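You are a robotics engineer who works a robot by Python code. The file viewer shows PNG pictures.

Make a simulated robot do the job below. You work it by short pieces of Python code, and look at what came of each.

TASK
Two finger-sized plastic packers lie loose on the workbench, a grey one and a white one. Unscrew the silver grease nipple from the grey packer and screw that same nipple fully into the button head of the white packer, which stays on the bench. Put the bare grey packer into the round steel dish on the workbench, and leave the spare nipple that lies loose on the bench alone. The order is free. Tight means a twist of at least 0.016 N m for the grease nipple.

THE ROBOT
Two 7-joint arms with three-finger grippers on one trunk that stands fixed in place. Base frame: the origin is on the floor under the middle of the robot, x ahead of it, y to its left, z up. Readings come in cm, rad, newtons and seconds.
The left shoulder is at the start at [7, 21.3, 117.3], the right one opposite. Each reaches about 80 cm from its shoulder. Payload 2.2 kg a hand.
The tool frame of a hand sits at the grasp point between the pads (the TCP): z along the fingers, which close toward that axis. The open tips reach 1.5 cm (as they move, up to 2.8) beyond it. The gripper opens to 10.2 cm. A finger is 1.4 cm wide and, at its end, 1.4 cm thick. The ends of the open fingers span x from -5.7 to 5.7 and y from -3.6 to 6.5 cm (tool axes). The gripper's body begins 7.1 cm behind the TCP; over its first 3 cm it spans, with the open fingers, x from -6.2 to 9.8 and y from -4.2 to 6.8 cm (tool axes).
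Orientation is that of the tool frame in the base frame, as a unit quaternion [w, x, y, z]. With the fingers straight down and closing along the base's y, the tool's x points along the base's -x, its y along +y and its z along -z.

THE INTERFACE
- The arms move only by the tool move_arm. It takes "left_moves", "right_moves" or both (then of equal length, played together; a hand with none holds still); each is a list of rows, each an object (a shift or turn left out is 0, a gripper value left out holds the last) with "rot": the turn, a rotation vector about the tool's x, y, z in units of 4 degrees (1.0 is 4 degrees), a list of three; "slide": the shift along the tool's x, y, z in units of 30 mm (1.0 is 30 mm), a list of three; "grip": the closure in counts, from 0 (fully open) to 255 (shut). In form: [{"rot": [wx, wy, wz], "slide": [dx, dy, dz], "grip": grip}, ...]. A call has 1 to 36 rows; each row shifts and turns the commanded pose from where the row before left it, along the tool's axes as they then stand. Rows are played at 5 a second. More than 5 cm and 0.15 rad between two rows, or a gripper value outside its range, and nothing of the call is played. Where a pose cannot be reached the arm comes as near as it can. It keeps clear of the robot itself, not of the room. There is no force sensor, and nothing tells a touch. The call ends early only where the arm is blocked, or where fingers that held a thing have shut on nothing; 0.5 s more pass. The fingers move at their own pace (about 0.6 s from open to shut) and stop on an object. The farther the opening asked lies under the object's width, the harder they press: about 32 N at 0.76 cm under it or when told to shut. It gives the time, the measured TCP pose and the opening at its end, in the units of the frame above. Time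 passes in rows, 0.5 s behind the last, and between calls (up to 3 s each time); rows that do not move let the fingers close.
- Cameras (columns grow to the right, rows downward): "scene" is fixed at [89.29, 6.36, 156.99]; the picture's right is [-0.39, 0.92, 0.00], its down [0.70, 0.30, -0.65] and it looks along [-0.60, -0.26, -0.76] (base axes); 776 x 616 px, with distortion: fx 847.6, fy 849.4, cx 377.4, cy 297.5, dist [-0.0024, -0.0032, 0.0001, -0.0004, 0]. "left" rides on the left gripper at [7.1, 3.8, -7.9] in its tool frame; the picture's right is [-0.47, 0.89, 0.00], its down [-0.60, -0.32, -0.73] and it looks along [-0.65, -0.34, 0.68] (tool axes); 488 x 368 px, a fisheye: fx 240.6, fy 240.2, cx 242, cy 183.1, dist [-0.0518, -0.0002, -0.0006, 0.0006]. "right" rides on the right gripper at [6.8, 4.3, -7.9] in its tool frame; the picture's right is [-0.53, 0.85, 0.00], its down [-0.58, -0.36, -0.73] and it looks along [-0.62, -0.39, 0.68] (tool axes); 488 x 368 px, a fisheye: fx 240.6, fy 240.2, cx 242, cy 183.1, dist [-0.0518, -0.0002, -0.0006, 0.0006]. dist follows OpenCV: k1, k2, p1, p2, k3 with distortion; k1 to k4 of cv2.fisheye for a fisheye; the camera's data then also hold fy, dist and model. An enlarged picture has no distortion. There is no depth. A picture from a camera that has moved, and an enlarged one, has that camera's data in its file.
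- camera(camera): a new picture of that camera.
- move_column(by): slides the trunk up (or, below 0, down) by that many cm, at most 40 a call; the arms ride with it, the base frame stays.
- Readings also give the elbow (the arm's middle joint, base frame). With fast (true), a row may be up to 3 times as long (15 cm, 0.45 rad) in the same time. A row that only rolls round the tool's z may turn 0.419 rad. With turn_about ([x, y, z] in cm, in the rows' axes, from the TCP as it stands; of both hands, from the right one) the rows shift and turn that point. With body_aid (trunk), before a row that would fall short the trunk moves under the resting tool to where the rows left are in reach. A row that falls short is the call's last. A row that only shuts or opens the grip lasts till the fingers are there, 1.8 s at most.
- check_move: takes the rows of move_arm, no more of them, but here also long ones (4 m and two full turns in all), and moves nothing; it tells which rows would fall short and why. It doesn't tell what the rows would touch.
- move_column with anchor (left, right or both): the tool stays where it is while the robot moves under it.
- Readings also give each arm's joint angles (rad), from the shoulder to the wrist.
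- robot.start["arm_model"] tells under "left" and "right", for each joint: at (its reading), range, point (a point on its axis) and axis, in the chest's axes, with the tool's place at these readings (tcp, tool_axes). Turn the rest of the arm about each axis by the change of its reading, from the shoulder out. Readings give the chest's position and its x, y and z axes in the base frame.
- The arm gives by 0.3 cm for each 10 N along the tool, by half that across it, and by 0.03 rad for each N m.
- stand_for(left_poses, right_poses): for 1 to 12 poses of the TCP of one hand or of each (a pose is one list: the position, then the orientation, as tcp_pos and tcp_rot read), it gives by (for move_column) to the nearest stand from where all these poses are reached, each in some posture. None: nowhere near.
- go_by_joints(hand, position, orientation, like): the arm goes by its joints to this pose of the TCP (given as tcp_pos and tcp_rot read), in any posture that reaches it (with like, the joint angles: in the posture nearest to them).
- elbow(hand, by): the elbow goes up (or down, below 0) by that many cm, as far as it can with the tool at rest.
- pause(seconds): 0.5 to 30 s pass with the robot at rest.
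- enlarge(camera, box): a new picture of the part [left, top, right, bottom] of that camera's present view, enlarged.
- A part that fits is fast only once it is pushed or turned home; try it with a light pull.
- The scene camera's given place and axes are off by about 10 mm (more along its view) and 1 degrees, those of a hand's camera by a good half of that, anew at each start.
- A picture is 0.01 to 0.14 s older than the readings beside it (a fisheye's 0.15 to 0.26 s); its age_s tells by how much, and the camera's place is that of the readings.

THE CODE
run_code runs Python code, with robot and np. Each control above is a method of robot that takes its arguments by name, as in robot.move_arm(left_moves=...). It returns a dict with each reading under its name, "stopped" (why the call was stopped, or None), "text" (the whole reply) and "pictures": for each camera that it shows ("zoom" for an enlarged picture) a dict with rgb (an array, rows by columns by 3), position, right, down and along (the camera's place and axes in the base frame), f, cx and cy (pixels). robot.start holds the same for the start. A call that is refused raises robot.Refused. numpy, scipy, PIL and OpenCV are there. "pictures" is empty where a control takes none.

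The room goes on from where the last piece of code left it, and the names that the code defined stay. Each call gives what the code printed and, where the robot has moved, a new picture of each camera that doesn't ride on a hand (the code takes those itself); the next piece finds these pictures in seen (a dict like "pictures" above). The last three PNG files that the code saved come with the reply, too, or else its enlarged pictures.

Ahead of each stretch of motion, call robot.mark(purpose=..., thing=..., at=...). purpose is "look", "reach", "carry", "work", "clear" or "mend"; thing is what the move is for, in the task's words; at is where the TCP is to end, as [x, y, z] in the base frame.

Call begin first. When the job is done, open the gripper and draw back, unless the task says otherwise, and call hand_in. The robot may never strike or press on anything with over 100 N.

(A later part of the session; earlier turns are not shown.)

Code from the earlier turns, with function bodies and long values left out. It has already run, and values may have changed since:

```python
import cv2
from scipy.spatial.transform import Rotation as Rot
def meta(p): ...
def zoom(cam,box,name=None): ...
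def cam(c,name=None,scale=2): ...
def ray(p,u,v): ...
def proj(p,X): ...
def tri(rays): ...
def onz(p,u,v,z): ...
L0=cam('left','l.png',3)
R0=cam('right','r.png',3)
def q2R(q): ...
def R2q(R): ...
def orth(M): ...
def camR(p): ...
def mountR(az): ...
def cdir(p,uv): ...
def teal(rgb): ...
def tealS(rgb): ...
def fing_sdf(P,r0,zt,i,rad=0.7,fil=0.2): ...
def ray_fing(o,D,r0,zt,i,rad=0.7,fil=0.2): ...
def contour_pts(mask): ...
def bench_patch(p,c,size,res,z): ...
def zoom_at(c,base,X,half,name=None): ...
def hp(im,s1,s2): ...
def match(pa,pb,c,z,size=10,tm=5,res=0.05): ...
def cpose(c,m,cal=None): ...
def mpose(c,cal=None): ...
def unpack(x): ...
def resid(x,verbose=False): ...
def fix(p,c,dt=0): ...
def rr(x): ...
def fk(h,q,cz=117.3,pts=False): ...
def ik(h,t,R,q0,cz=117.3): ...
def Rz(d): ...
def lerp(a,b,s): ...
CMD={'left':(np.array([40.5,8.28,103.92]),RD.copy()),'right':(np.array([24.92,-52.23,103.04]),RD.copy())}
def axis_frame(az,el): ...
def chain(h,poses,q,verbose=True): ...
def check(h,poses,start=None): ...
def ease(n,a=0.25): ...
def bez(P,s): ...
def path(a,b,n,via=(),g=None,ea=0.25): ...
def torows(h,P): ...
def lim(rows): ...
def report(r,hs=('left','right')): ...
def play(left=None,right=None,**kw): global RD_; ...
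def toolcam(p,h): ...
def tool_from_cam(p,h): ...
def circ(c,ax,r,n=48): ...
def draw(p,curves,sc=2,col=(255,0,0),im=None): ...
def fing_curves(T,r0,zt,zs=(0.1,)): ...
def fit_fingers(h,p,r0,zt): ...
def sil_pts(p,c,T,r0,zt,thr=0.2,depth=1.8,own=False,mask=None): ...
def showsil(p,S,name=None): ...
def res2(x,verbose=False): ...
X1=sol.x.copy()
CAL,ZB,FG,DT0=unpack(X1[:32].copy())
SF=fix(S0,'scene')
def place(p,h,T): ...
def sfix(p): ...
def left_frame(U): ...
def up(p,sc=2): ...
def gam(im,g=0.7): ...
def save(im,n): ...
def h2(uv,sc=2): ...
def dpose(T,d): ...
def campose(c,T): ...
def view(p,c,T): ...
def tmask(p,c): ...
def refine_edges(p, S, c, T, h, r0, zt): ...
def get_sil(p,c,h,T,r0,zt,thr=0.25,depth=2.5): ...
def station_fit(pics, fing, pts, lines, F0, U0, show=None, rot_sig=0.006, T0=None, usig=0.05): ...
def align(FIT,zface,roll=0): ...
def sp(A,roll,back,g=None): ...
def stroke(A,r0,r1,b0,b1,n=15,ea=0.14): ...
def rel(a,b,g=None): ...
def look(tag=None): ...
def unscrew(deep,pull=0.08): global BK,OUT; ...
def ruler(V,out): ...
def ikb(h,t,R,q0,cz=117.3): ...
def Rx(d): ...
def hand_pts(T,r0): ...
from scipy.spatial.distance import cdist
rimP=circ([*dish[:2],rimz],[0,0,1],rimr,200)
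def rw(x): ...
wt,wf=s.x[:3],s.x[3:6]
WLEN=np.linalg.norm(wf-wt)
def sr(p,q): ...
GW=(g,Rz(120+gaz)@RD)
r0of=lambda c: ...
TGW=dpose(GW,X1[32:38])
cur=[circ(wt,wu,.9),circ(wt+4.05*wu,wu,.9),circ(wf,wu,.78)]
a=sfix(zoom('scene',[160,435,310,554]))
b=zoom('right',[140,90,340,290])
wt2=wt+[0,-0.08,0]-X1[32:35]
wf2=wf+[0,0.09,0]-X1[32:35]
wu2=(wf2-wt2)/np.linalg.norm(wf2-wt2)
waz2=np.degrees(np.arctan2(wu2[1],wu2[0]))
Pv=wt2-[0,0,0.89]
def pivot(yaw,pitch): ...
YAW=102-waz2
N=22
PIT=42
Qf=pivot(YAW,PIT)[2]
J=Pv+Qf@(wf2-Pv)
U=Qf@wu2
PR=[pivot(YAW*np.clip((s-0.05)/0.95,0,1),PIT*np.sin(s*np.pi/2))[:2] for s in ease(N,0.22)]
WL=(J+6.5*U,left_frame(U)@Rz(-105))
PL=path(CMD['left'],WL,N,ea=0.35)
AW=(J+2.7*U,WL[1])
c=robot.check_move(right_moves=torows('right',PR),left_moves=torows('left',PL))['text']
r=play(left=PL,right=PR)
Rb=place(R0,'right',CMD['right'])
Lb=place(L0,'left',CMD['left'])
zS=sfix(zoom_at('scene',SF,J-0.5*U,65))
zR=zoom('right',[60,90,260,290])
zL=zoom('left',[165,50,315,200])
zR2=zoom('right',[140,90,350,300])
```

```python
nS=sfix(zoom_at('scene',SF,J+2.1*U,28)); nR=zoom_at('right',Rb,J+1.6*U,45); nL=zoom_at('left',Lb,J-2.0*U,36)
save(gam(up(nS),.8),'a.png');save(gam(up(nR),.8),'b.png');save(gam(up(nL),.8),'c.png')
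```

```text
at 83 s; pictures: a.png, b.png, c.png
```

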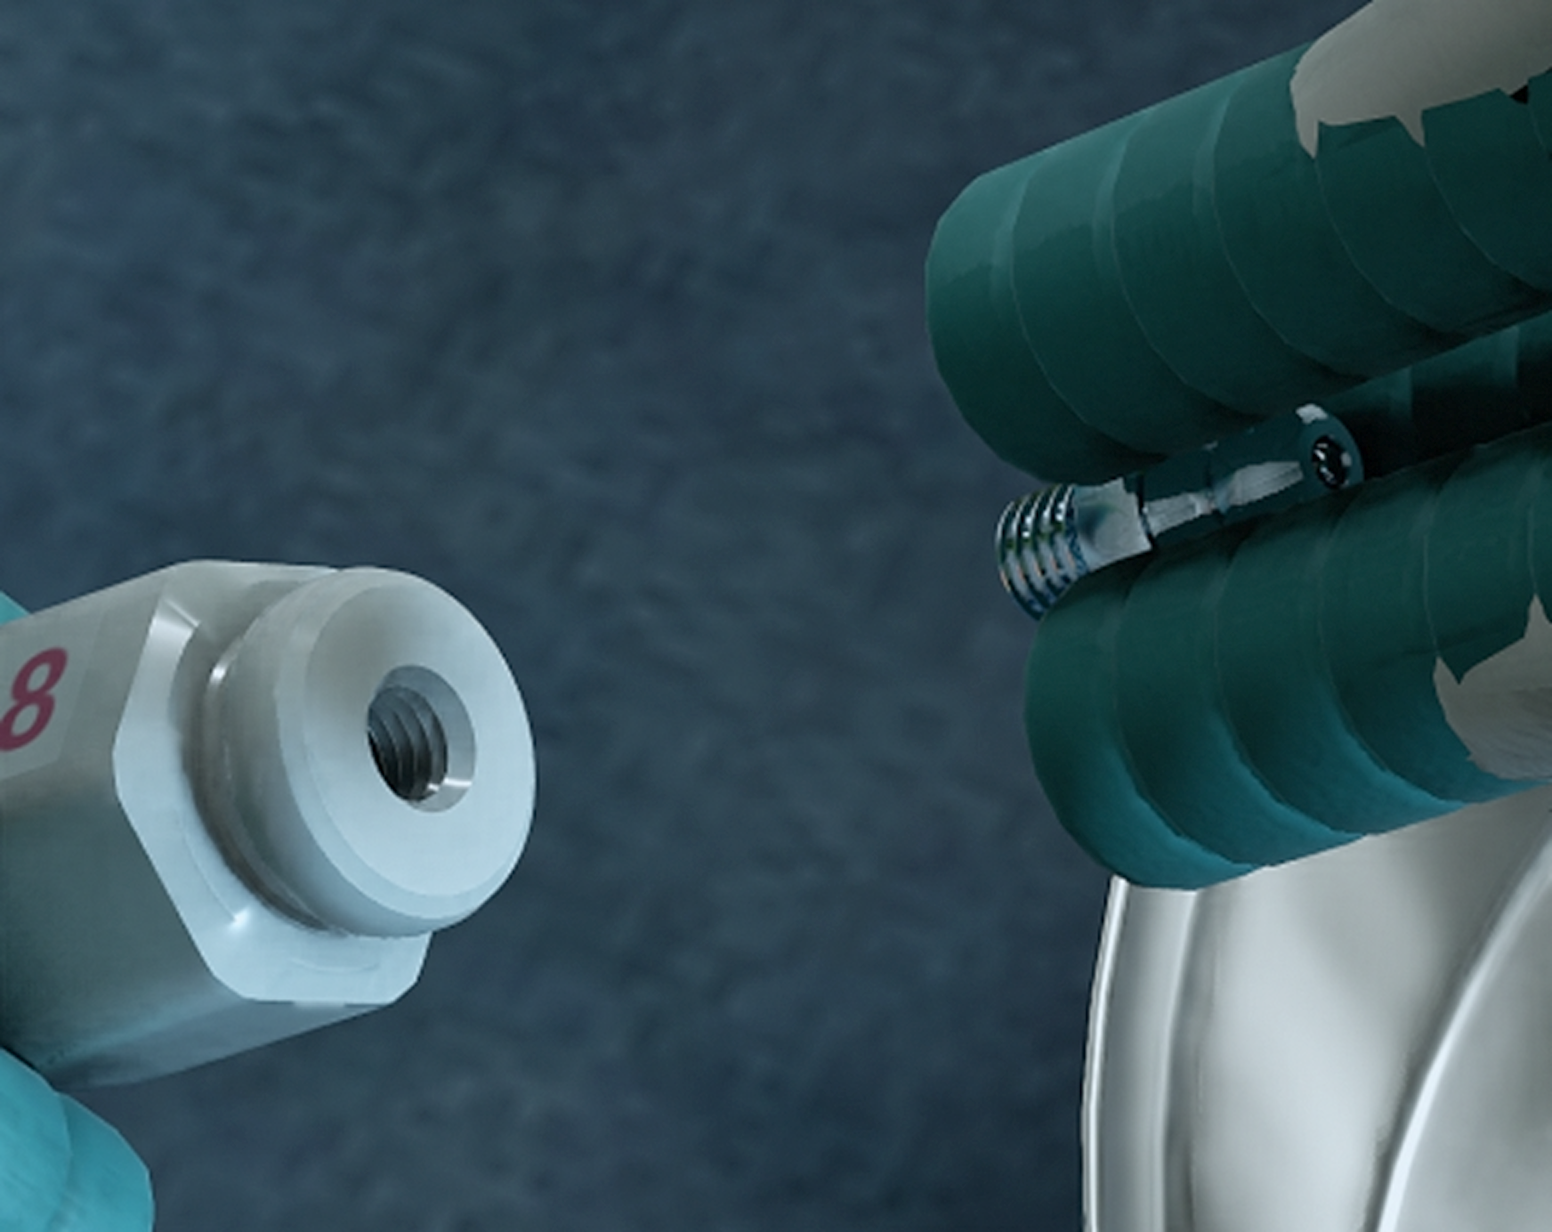

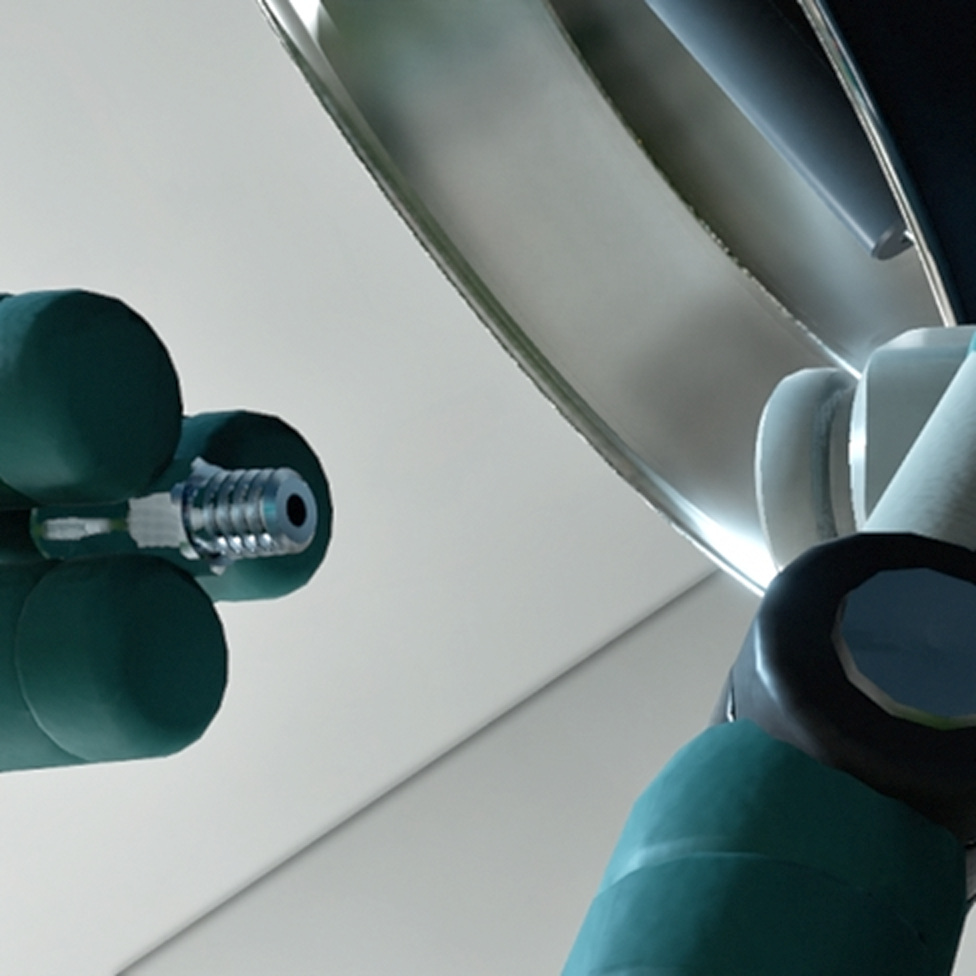

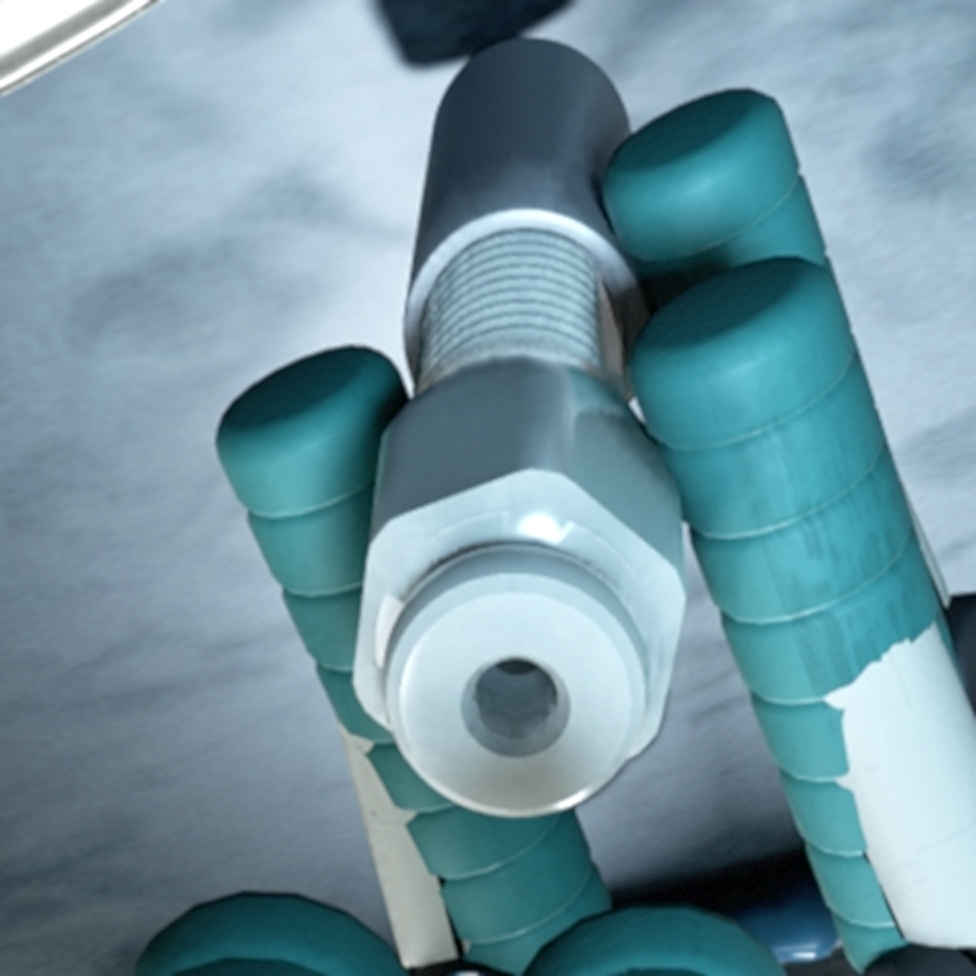

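```python
RS=('rs',.9,.03); RBT=('rbt',.79,.02)
ptsW=[(nS,'scene',h2((421,738)),0,.01),(nL,'left',h2((515.5,706.5)),0,.01)]
linesW=[(nL,'left',h2([(432,140),(406,310),(628,125)]),RS),(zR2,'right',h2([(1650-976,258),(1835-976,249),(1740-976,382),(1845-976,376)]),RS),(zS,'scene',h2([(245,697),(268,689),(200,886),(245,872)]),RS),(nR,'right',h2([(825,368)]),RBT),(nS,'scene',h2([(335,571),(430,933)]),RBT),(nL,'left',h2([(385,690),(649,690)]),RBT)]
FIT4=station_fit([(zS,'scene','left'),(zS,'scene','right'),(zR,'right','left'),(zL,'left','left'),(zL,'left','right'),(zR2,'right','right')],{'left':(1.0,2.63),'right':(2.0,2.76)},ptsW,linesW,J,U,show='fit.png',T0={'left':(CMD['left'][0]+[-.06,.28,.08],CMD['left'][1]),'right':CMD['right']})
T,F,u,fg,kv=FIT4
def on_axis(p,c,uv,T):
    o,d=ray(view(p,c,T),*uv); o=T['left'][1].T@(o-T['left'][0]); d=T['left'][1].T@d
    t=-(o[:2]@d[:2])/(d[:2]@d[:2]); return o+t*d
print('tip',on_axis(nR,'right',h2((296,510)),T),'top',on_axis(nS,'scene',h2((1334,461)),T),on_axis(zL,'left',h2((454,694)),T))
tl=T['left']; cur=[circ(F,u,.33),circ(F-.08*u,u,.79),circ(F-WLEN*u,u,.9),circ(tl[0]+tl[1][:,2]*3.3,tl[1][:,2],.24)]
save(np.hstack([draw(view(nR,'right',T),cur),draw(view(nL,'left',T),cur)]),'a.png')
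print('tail lowest',circ(F-WLEN*u,u,.9)[:,2].min(),ZB)
```

```text
{'prior': (23, 0.28, 1.5), 'scene>left0': (131, 0.3, 2.6), 'scene>right1': (101, 0.3, 1.9), 'right>left2': (86, 0.22, 2.2), 'left>left3': (46, 0.81, 2.0), 'left>right4': (40, 0.31, 1.5), 'right>right5': (138, 0.31, 2.2), 'pts': (6, 0.17, 0.8), 'lines': (16, 0.51, 3.0)}
dL [-0.08   0.082  0.013 -0.003  0.009  0.002] dR [ 0.037 -0.128  0.047 -0.002 -0.002  0.   ] {'left': array([0.988, 2.667]), 'right': array([2.01, 2.77])} {'rbt': 0.79, 'rs': 0.873}
face in left tool [-0.341  0.028  6.903] axis [ 0.02   0.016 -1.   ] | in right tool [ 1.425 -3.993  2.023] [ 0.472 -0.882 -0.006]
tip [-0.013 -0.02   3.401] top [0.017 0.022 1.648] [-0.002  0.003  1.636]
tail lowest 79.85595247741962 79.8681990083254
at 83 s; pictures: a.png
```

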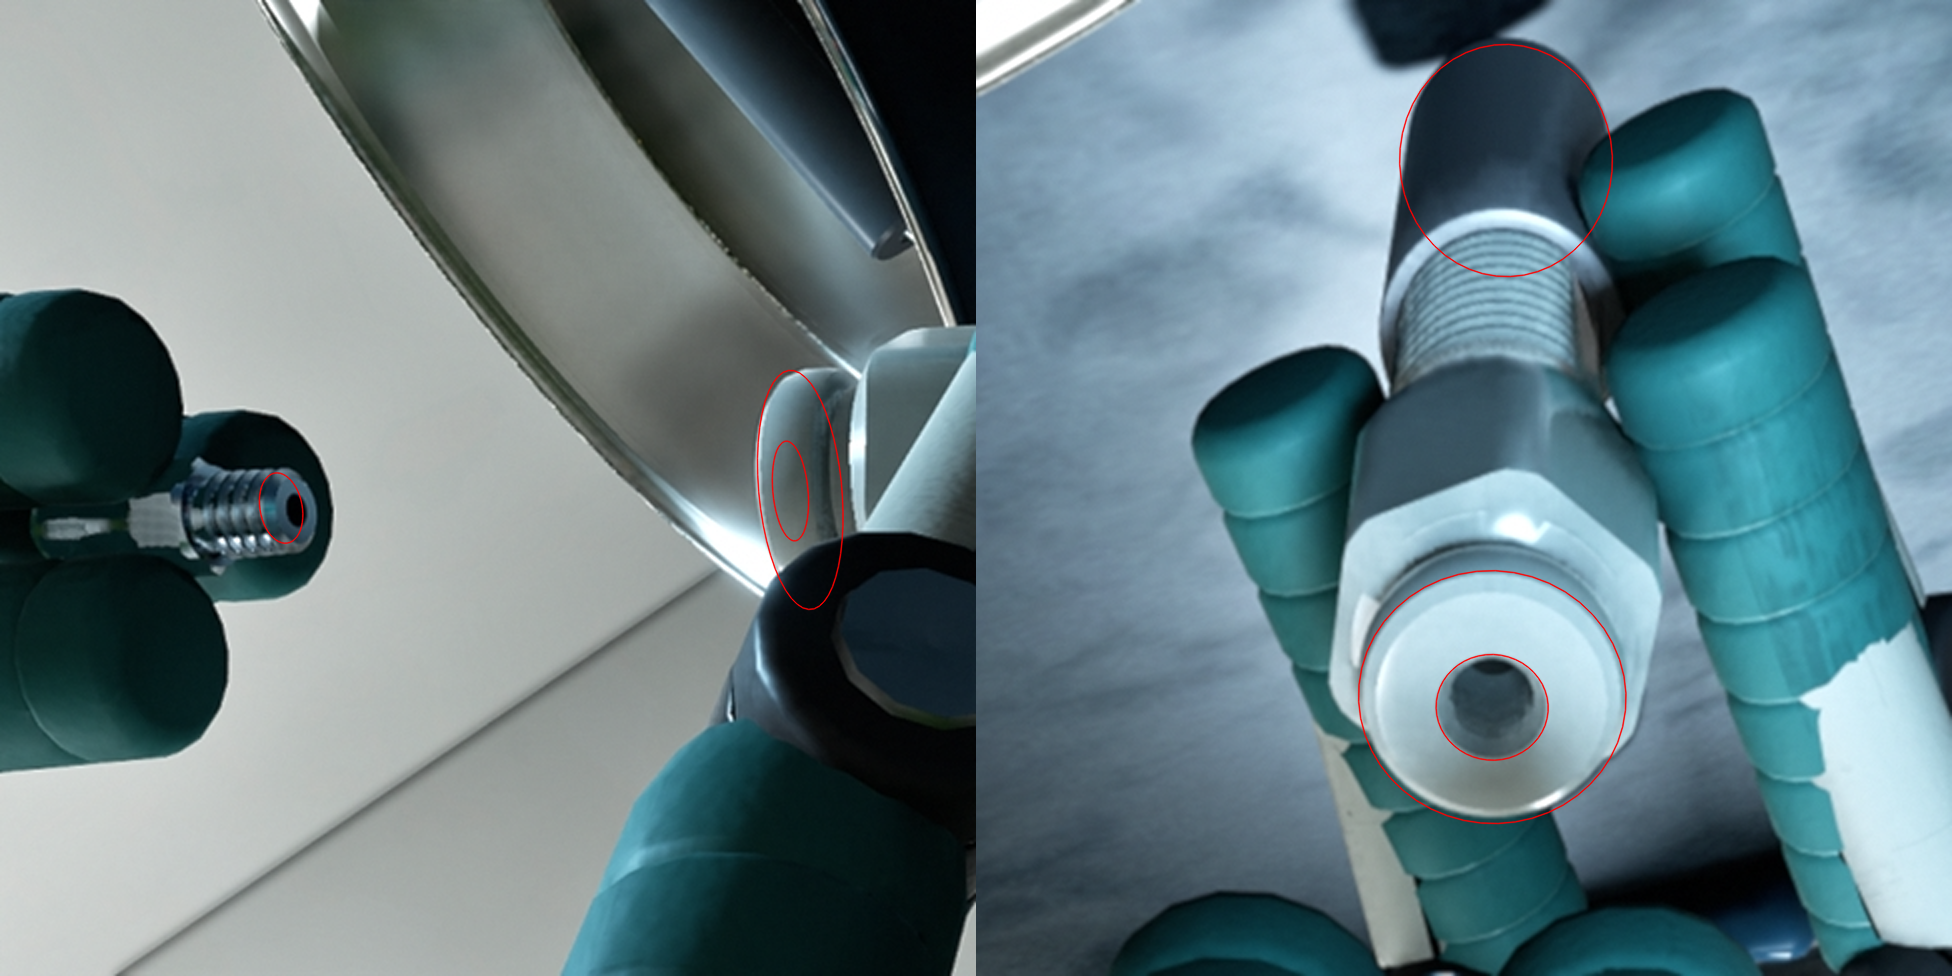

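```python
B0=align(FIT4,3.85)
robot.mark(purpose='carry',thing='grease nipple to the button head of the white packer',at=B0[0].round(1).tolist())
r=play(left=path(CMD['left'],B0,6)+[B0])
nS4,nR4,nL4=nS,nR,nL
def shots():
    global zS,zR,zL,zR2,nS,nR,nL
    zS=sfix(zoom_at('scene',SF,J-0.5*U,65)); zR=zoom('right',[80,95,230,245]); zL=zoom('left',[165,50,315,200]); zR2=zoom('right',[140,90,350,300])
    nS=sfix(zoom_at('scene',SF,J+2.1*U,28)); nR=zoom_at('right',Rb,J+0.3*U,26); nL=zoom('left',[195,75,285,165])
    save(gam(up(nS),.7)[300:1150,:1100],'a.png');save(gam(up(nR),.7),'b.png');save(gam(up(nL),.7),'c.png')
shots()
```

```text
t 84.5 stopped None chest [-0.01, 0.11, 117.27]
left pos [ 53.51 -12.04  89.77] err [0.087 0.078 0.228] fk err [0.033 0.092 0.171] rot err(deg,tool) [-0.306  0.086  0.01 ] gap 0.37 q [1.375, 0.271, -1.731, 1.363, -1.344, 0.529, 2.777] elbow [36.17, 26.64, 110.76]
["left joints allow a turn about the tool's z of: [5.76, -1.745]"]
at 85 s; pictures: scene, a.png, b.png, c.png
```

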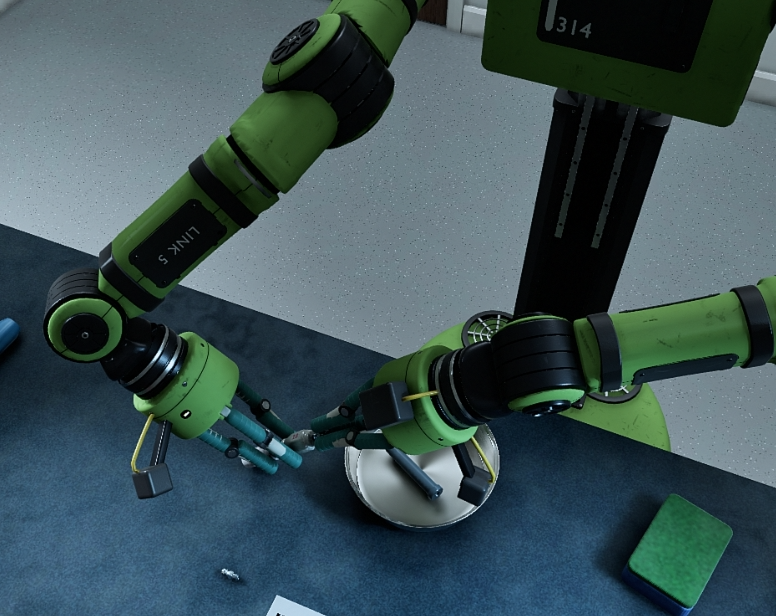

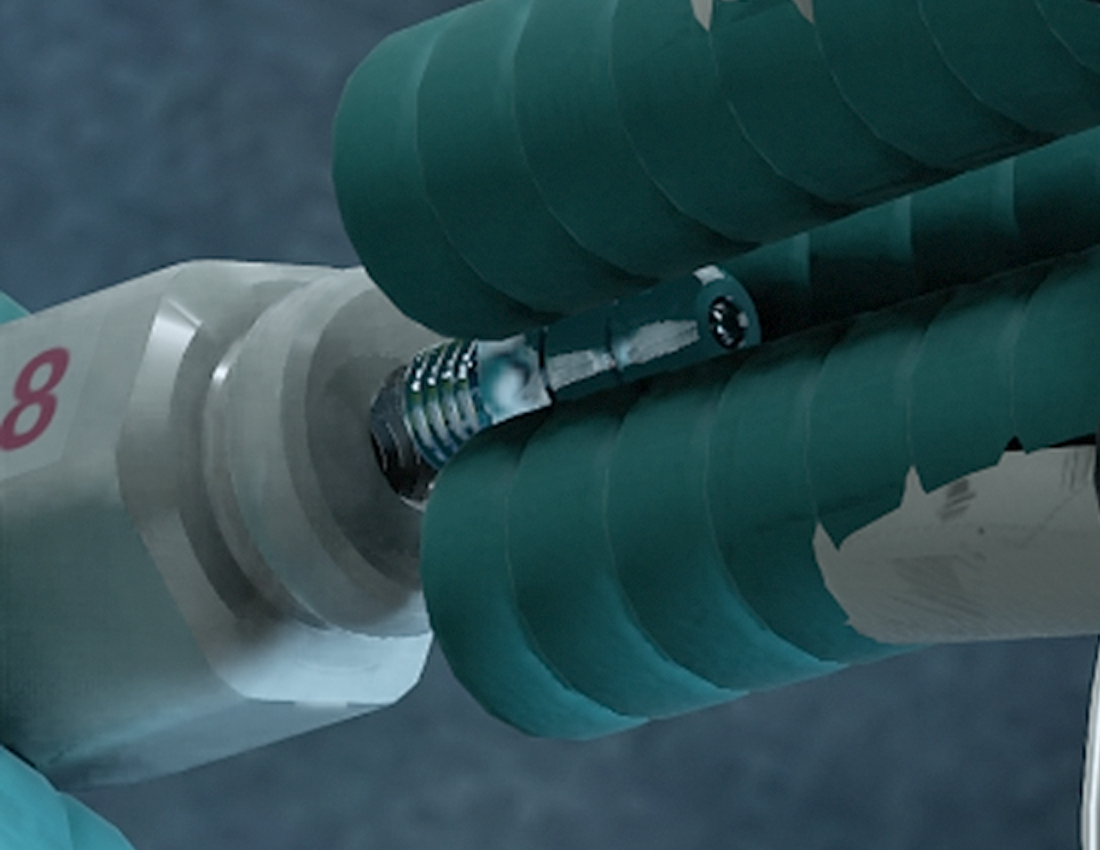

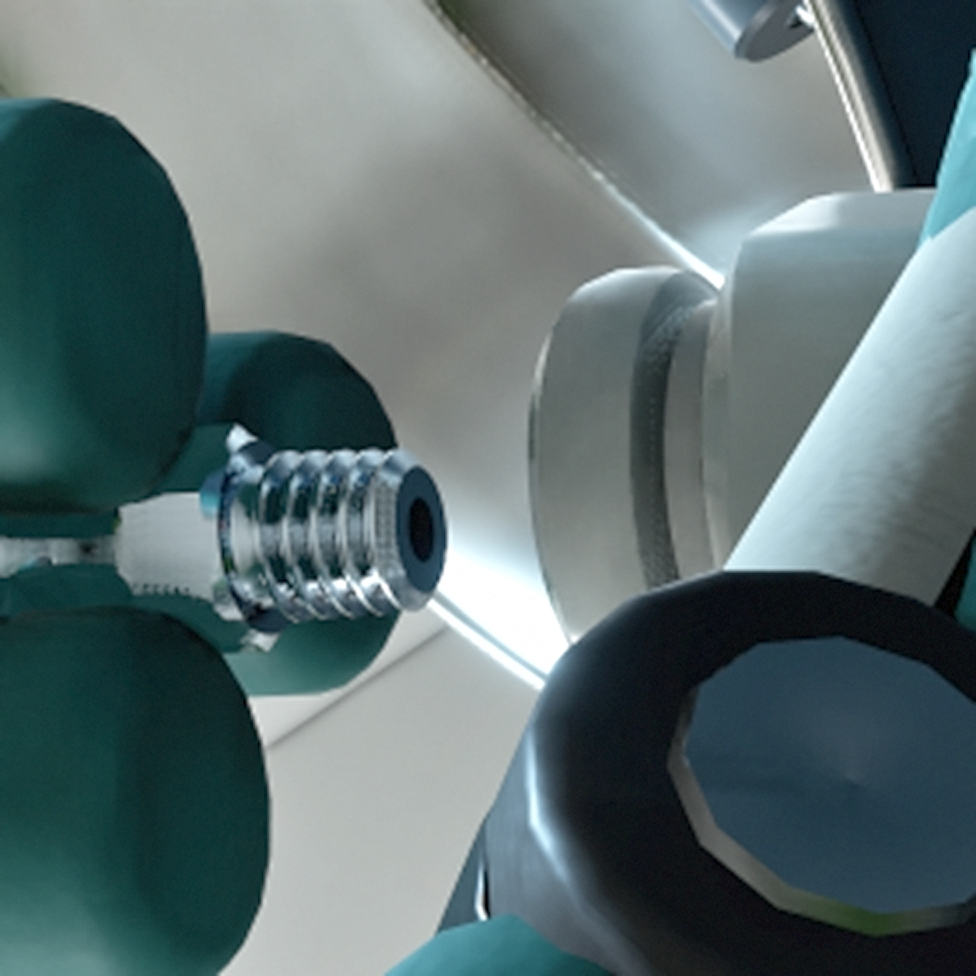

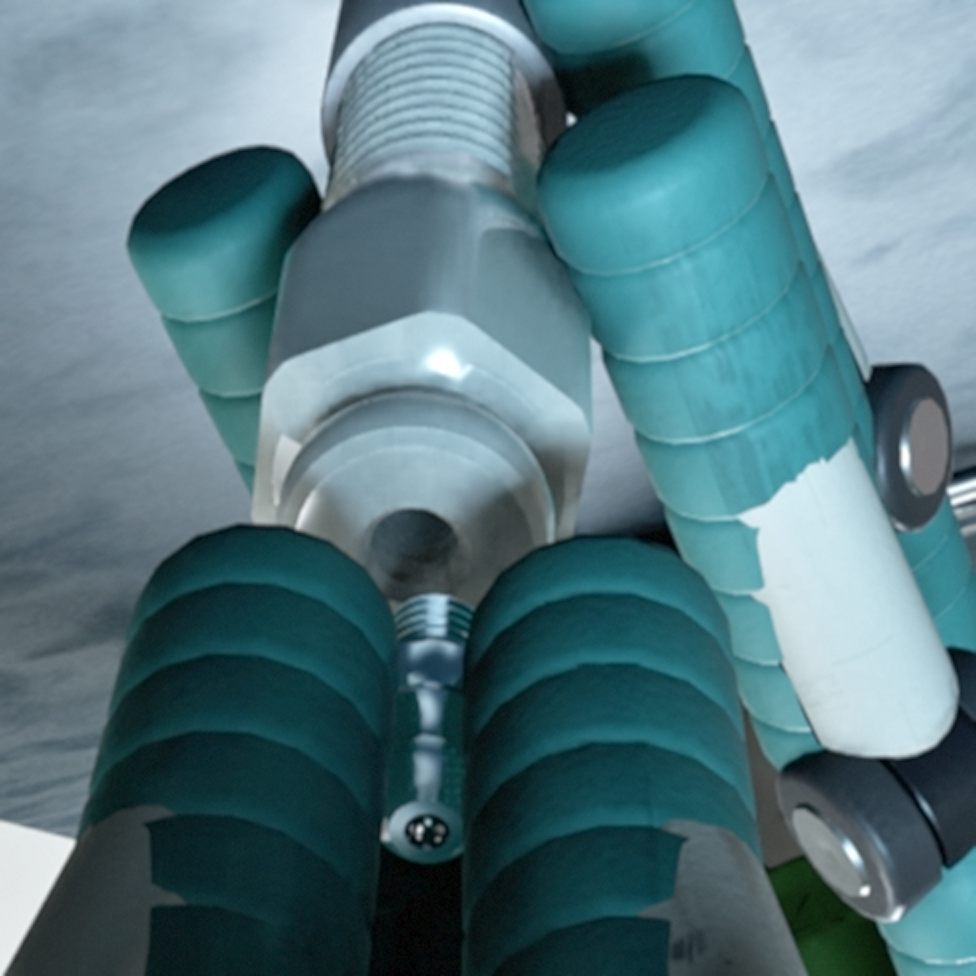

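```python
ptsW=[(nS,'scene',h2((423,739)),0,.012),(nL,'left',h2((418,556)),0,.012)]
linesW2=[l for l in linesW if l[1]!='left']+[(nL,'left',h2([(339,10),(322,110)]),RS),(nR,'right',h2([(640,267)]),RBT)]
FIT5=station_fit([(zS,'scene','left'),(zS,'scene','right'),(zR,'right','left'),(nL,'left','left'),(zL,'left','right'),(zR2,'right','right')],{'left':(0.99,2.65),'right':(2.0,2.76)},ptsW,linesW2,F,u,show='fit.png',T0={'left':(CMD['left'][0]+[-.03,.15,.17],CMD['left'][1]),'right':FIT4[0]['right']},usig=0.01)
T,F,u,fg,kv=FIT5
print('tip',on_axis(nR,'right',h2((421,531)),T),'top',on_axis(nS,'scene',h2((730,622)),T),on_axis(nL,'left',h2((426,831)),T))
B=align(FIT5,3.85); print('world shift',B[0]-B0[0])
```

```text
{'prior': (23, 0.26, 1.6), 'scene>left0': (129, 0.45, 2.5), 'scene>right1': (100, 0.26, 2.8), 'right>left2': (134, 0.45, 2.4), 'left>left3': (260, 0.82, 2.3), 'left>right4': (36, 0.4, 1.0), 'right>right5': (112, 0.39, 2.2), 'pts': (6, 0.53, 1.6), 'lines': (14, 0.44, 1.2)}
dL [ 0.026  0.098  0.058  0.01   0.005 -0.   ] dR [-0.043 -0.025 -0.084 -0.001 -0.001 -0.002] {'left': array([0.982, 2.69 ]), 'right': array([2.015, 2.768])} {'rbt': 0.79, 'rs': 0.876}
face in left tool [ 0.222 -0.01   3.806] axis [-0.009 -0.01  -1.   ] | in right tool [ 1.545 -4.049  1.939] [ 0.477 -0.879 -0.012]
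tip [0.008 0.011 3.402] top [0.019 0.026 1.672] [-0.006  0.01   1.633]
world shift [-0.1    0.137 -0.106]
at 85 s; pictures: none, as the robot has not moved
```

```python
B1=(B0[0]+B0[1]@[0.19,-0.02,0.2],lerp(B0,B,0.5)[1])
r=play(left=[B1,B1])
def shots2():
    global nS,nR,nL
    nS=sfix(zoom_at('scene',SF,J+2.1*U,28)); nR=zoom_at('right',Rb,J+0.3*U,26); nL=zoom('left',[195,75,285,165])
    ax=np.array([[0,0,z] for z in(1.64,4.5)]); imL=draw(toolcam(nL,'left'),[ax],im=gam(up(nL),.6))
    save(gam(up(nS),.6)[300:1150,:1100],'a.png');save(gam(up(nR),.7),'b.png');save(cv2.resize(imL[380:900,170:690],None,fx=2,fy=2,interpolation=cv2.INTER_CUBIC),'c.png')
shots2()
```

```text
t 85.2 stopped None chest [-0.01, 0.11, 117.27]
left pos [ 53.38 -12.02  89.38] err [-0.004  0.132  0.11 ] fk err [0.035 0.184 0.119] rot err(deg,tool) [-0.091 -0.244  0.041] gap 0.37 q [1.372, 0.271, -1.737, 1.363, -1.349, 0.522, 2.779] elbow [36.18, 26.71, 110.93]
["left joints allow a turn about the tool's z of: [5.76, -1.745]"]
at 85 s; pictures: scene, a.png, b.png, c.png
```

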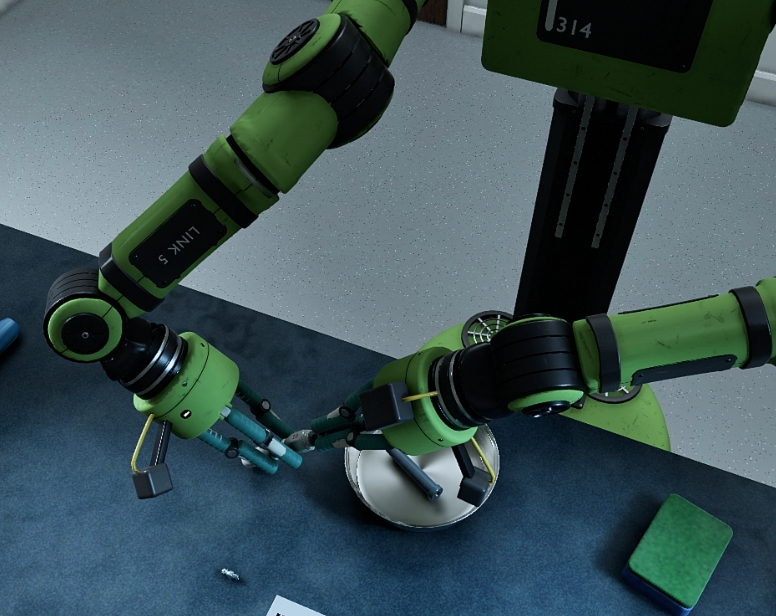

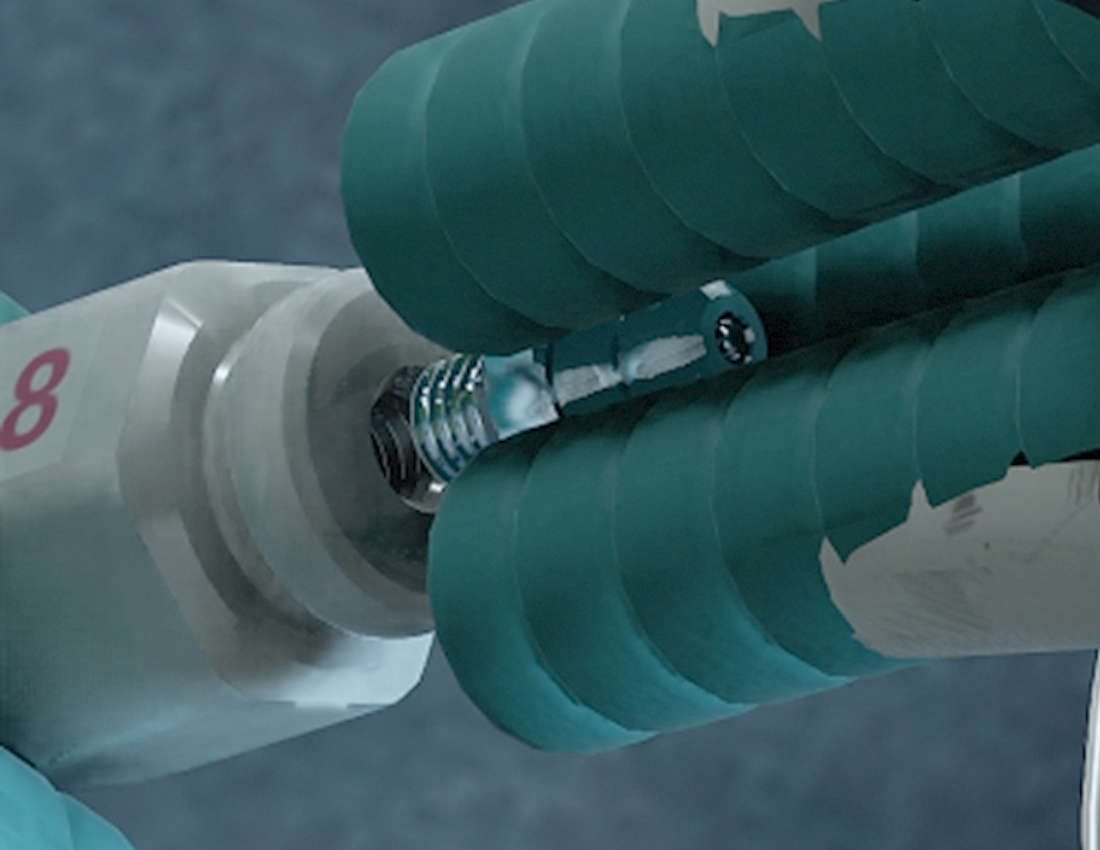

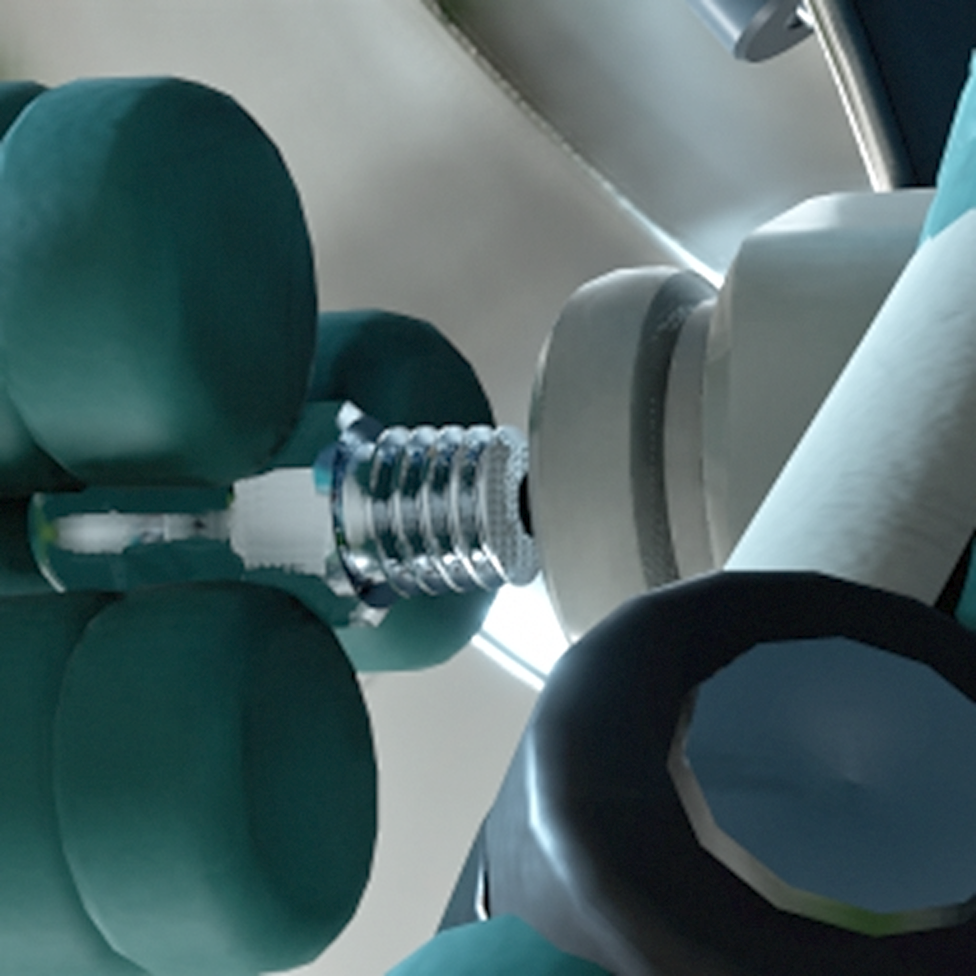

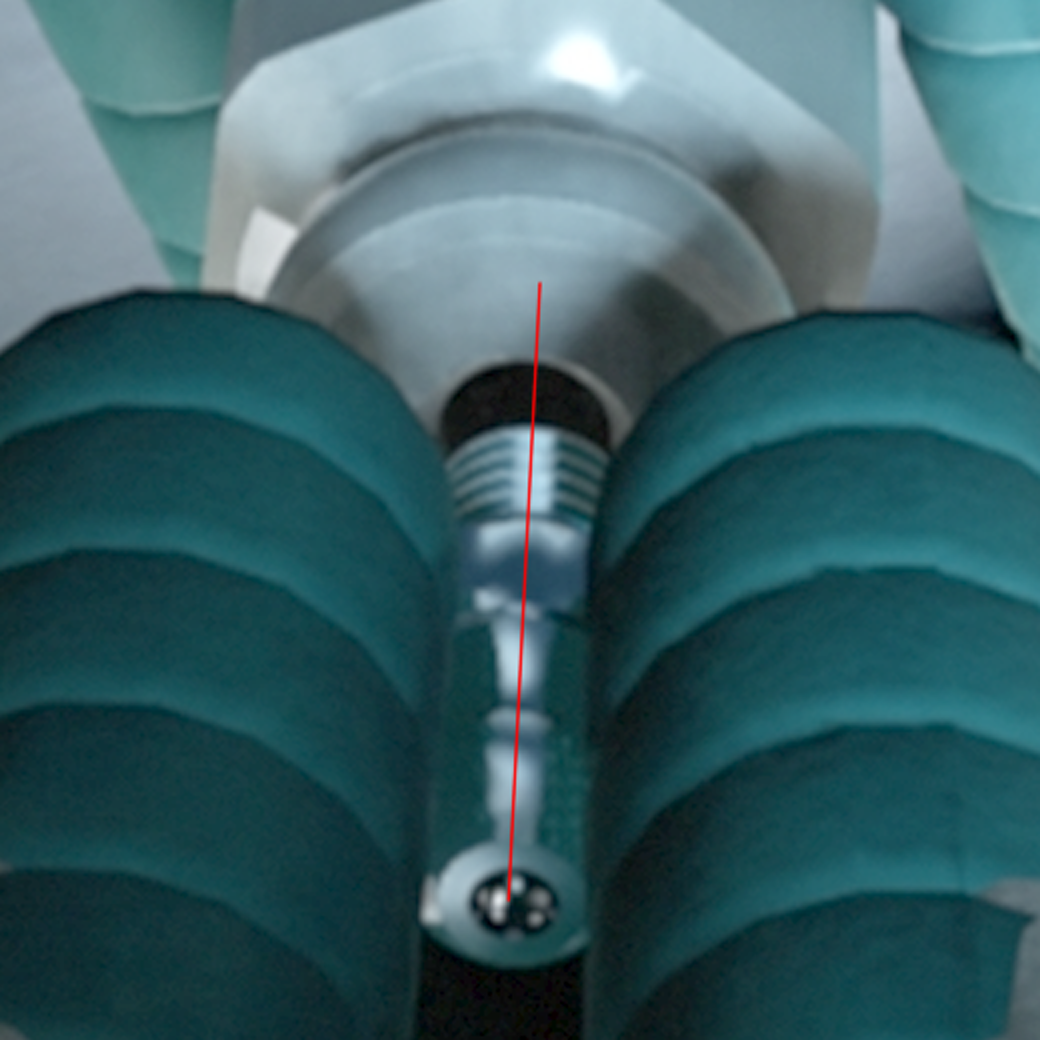

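```python
robot.mark(purpose='work',thing='grease nipple: screw it into the white packer',at=sp(B1,0,-0.42)[0].round(1).tolist())
r=play(left=[sp(B1,0,-0.2),sp(B1,0,-0.34),sp(B1,0,-0.42)])
shots2()
```

```text
t 86.1 stopped None chest [-0.02, 0.12, 117.27]
left pos [ 53.25 -12.24  89.23] err [-0.195  0.218  0.24 ] fk err [-0.111  0.227  0.194] rot err(deg,tool) [-0.186 -0.361 -0.012] gap 0.37 q [1.367, 0.264, -1.738, 1.358, -1.353, 0.517, 2.779] elbow [36.13, 26.45, 110.83]
["left joints allow a turn about the tool's z of: [5.76, -1.745]"]
at 86 s; pictures: scene, a.png, b.png, c.png
```

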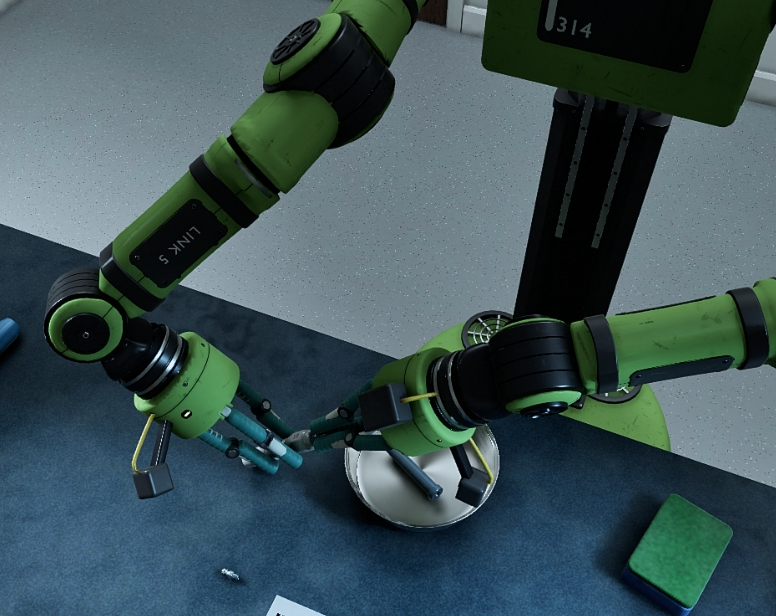

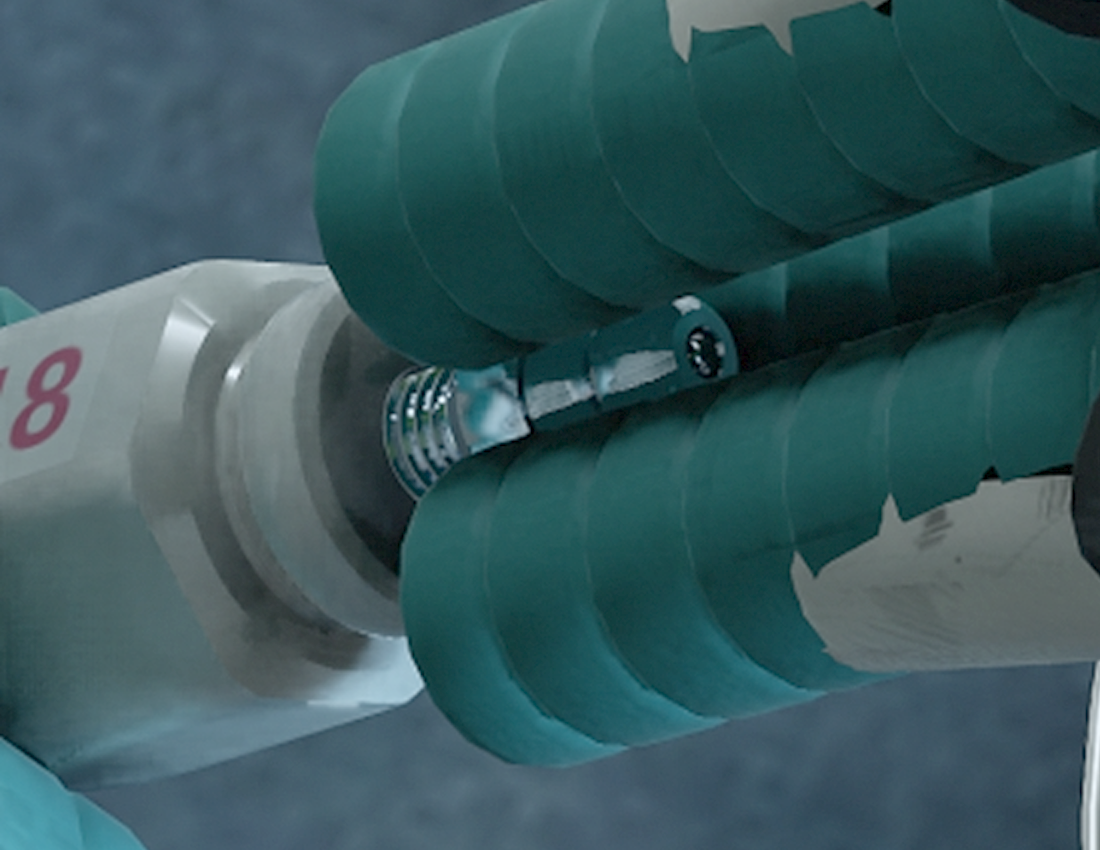

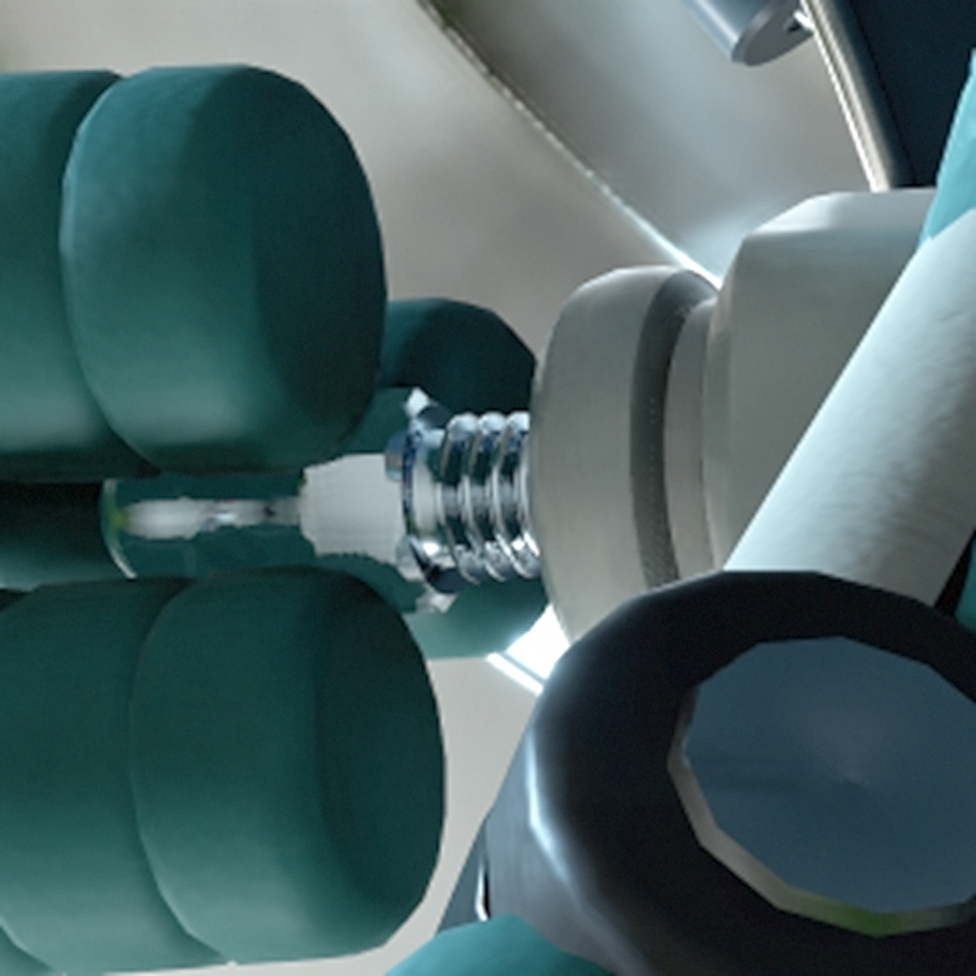

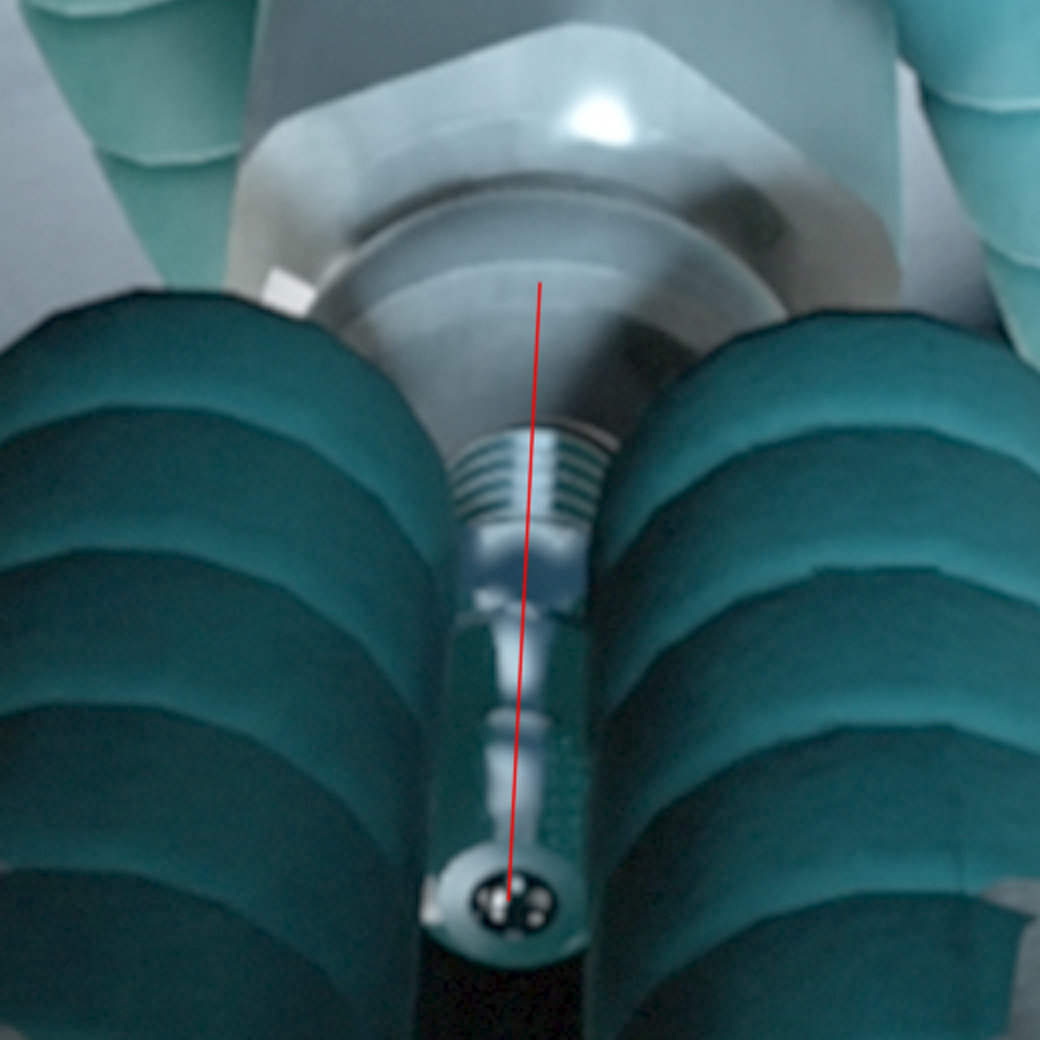

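```python
B2=(B1[0]+B1[1]@[-0.05,0.01,0.42],B1[1])
nR_touch=nR
r=play(left=[sp(B2,0,0)]+stroke(B2,0,300,0,-0.03,n=17,ea=0.2))
shots2()
```

```text
t 90.1 stopped None chest [0.01, 0.08, 117.27]
left pos [ 53.43 -12.37  89.18] err [-0.042  0.138  0.174] fk err [-0.034  0.216  0.21 ] rot err(deg,tool) [-0.123 -0.048 -0.505] gap 0.37 q [1.218, 0.264, -1.501, 1.347, -1.56, 0.686, -2.421] elbow [35.08, 26.7, 107.05]
["left joints allow a turn about the tool's z of: [0.524, -6.283]"]
at 90 s; pictures: scene, a.png, b.png, c.png
```

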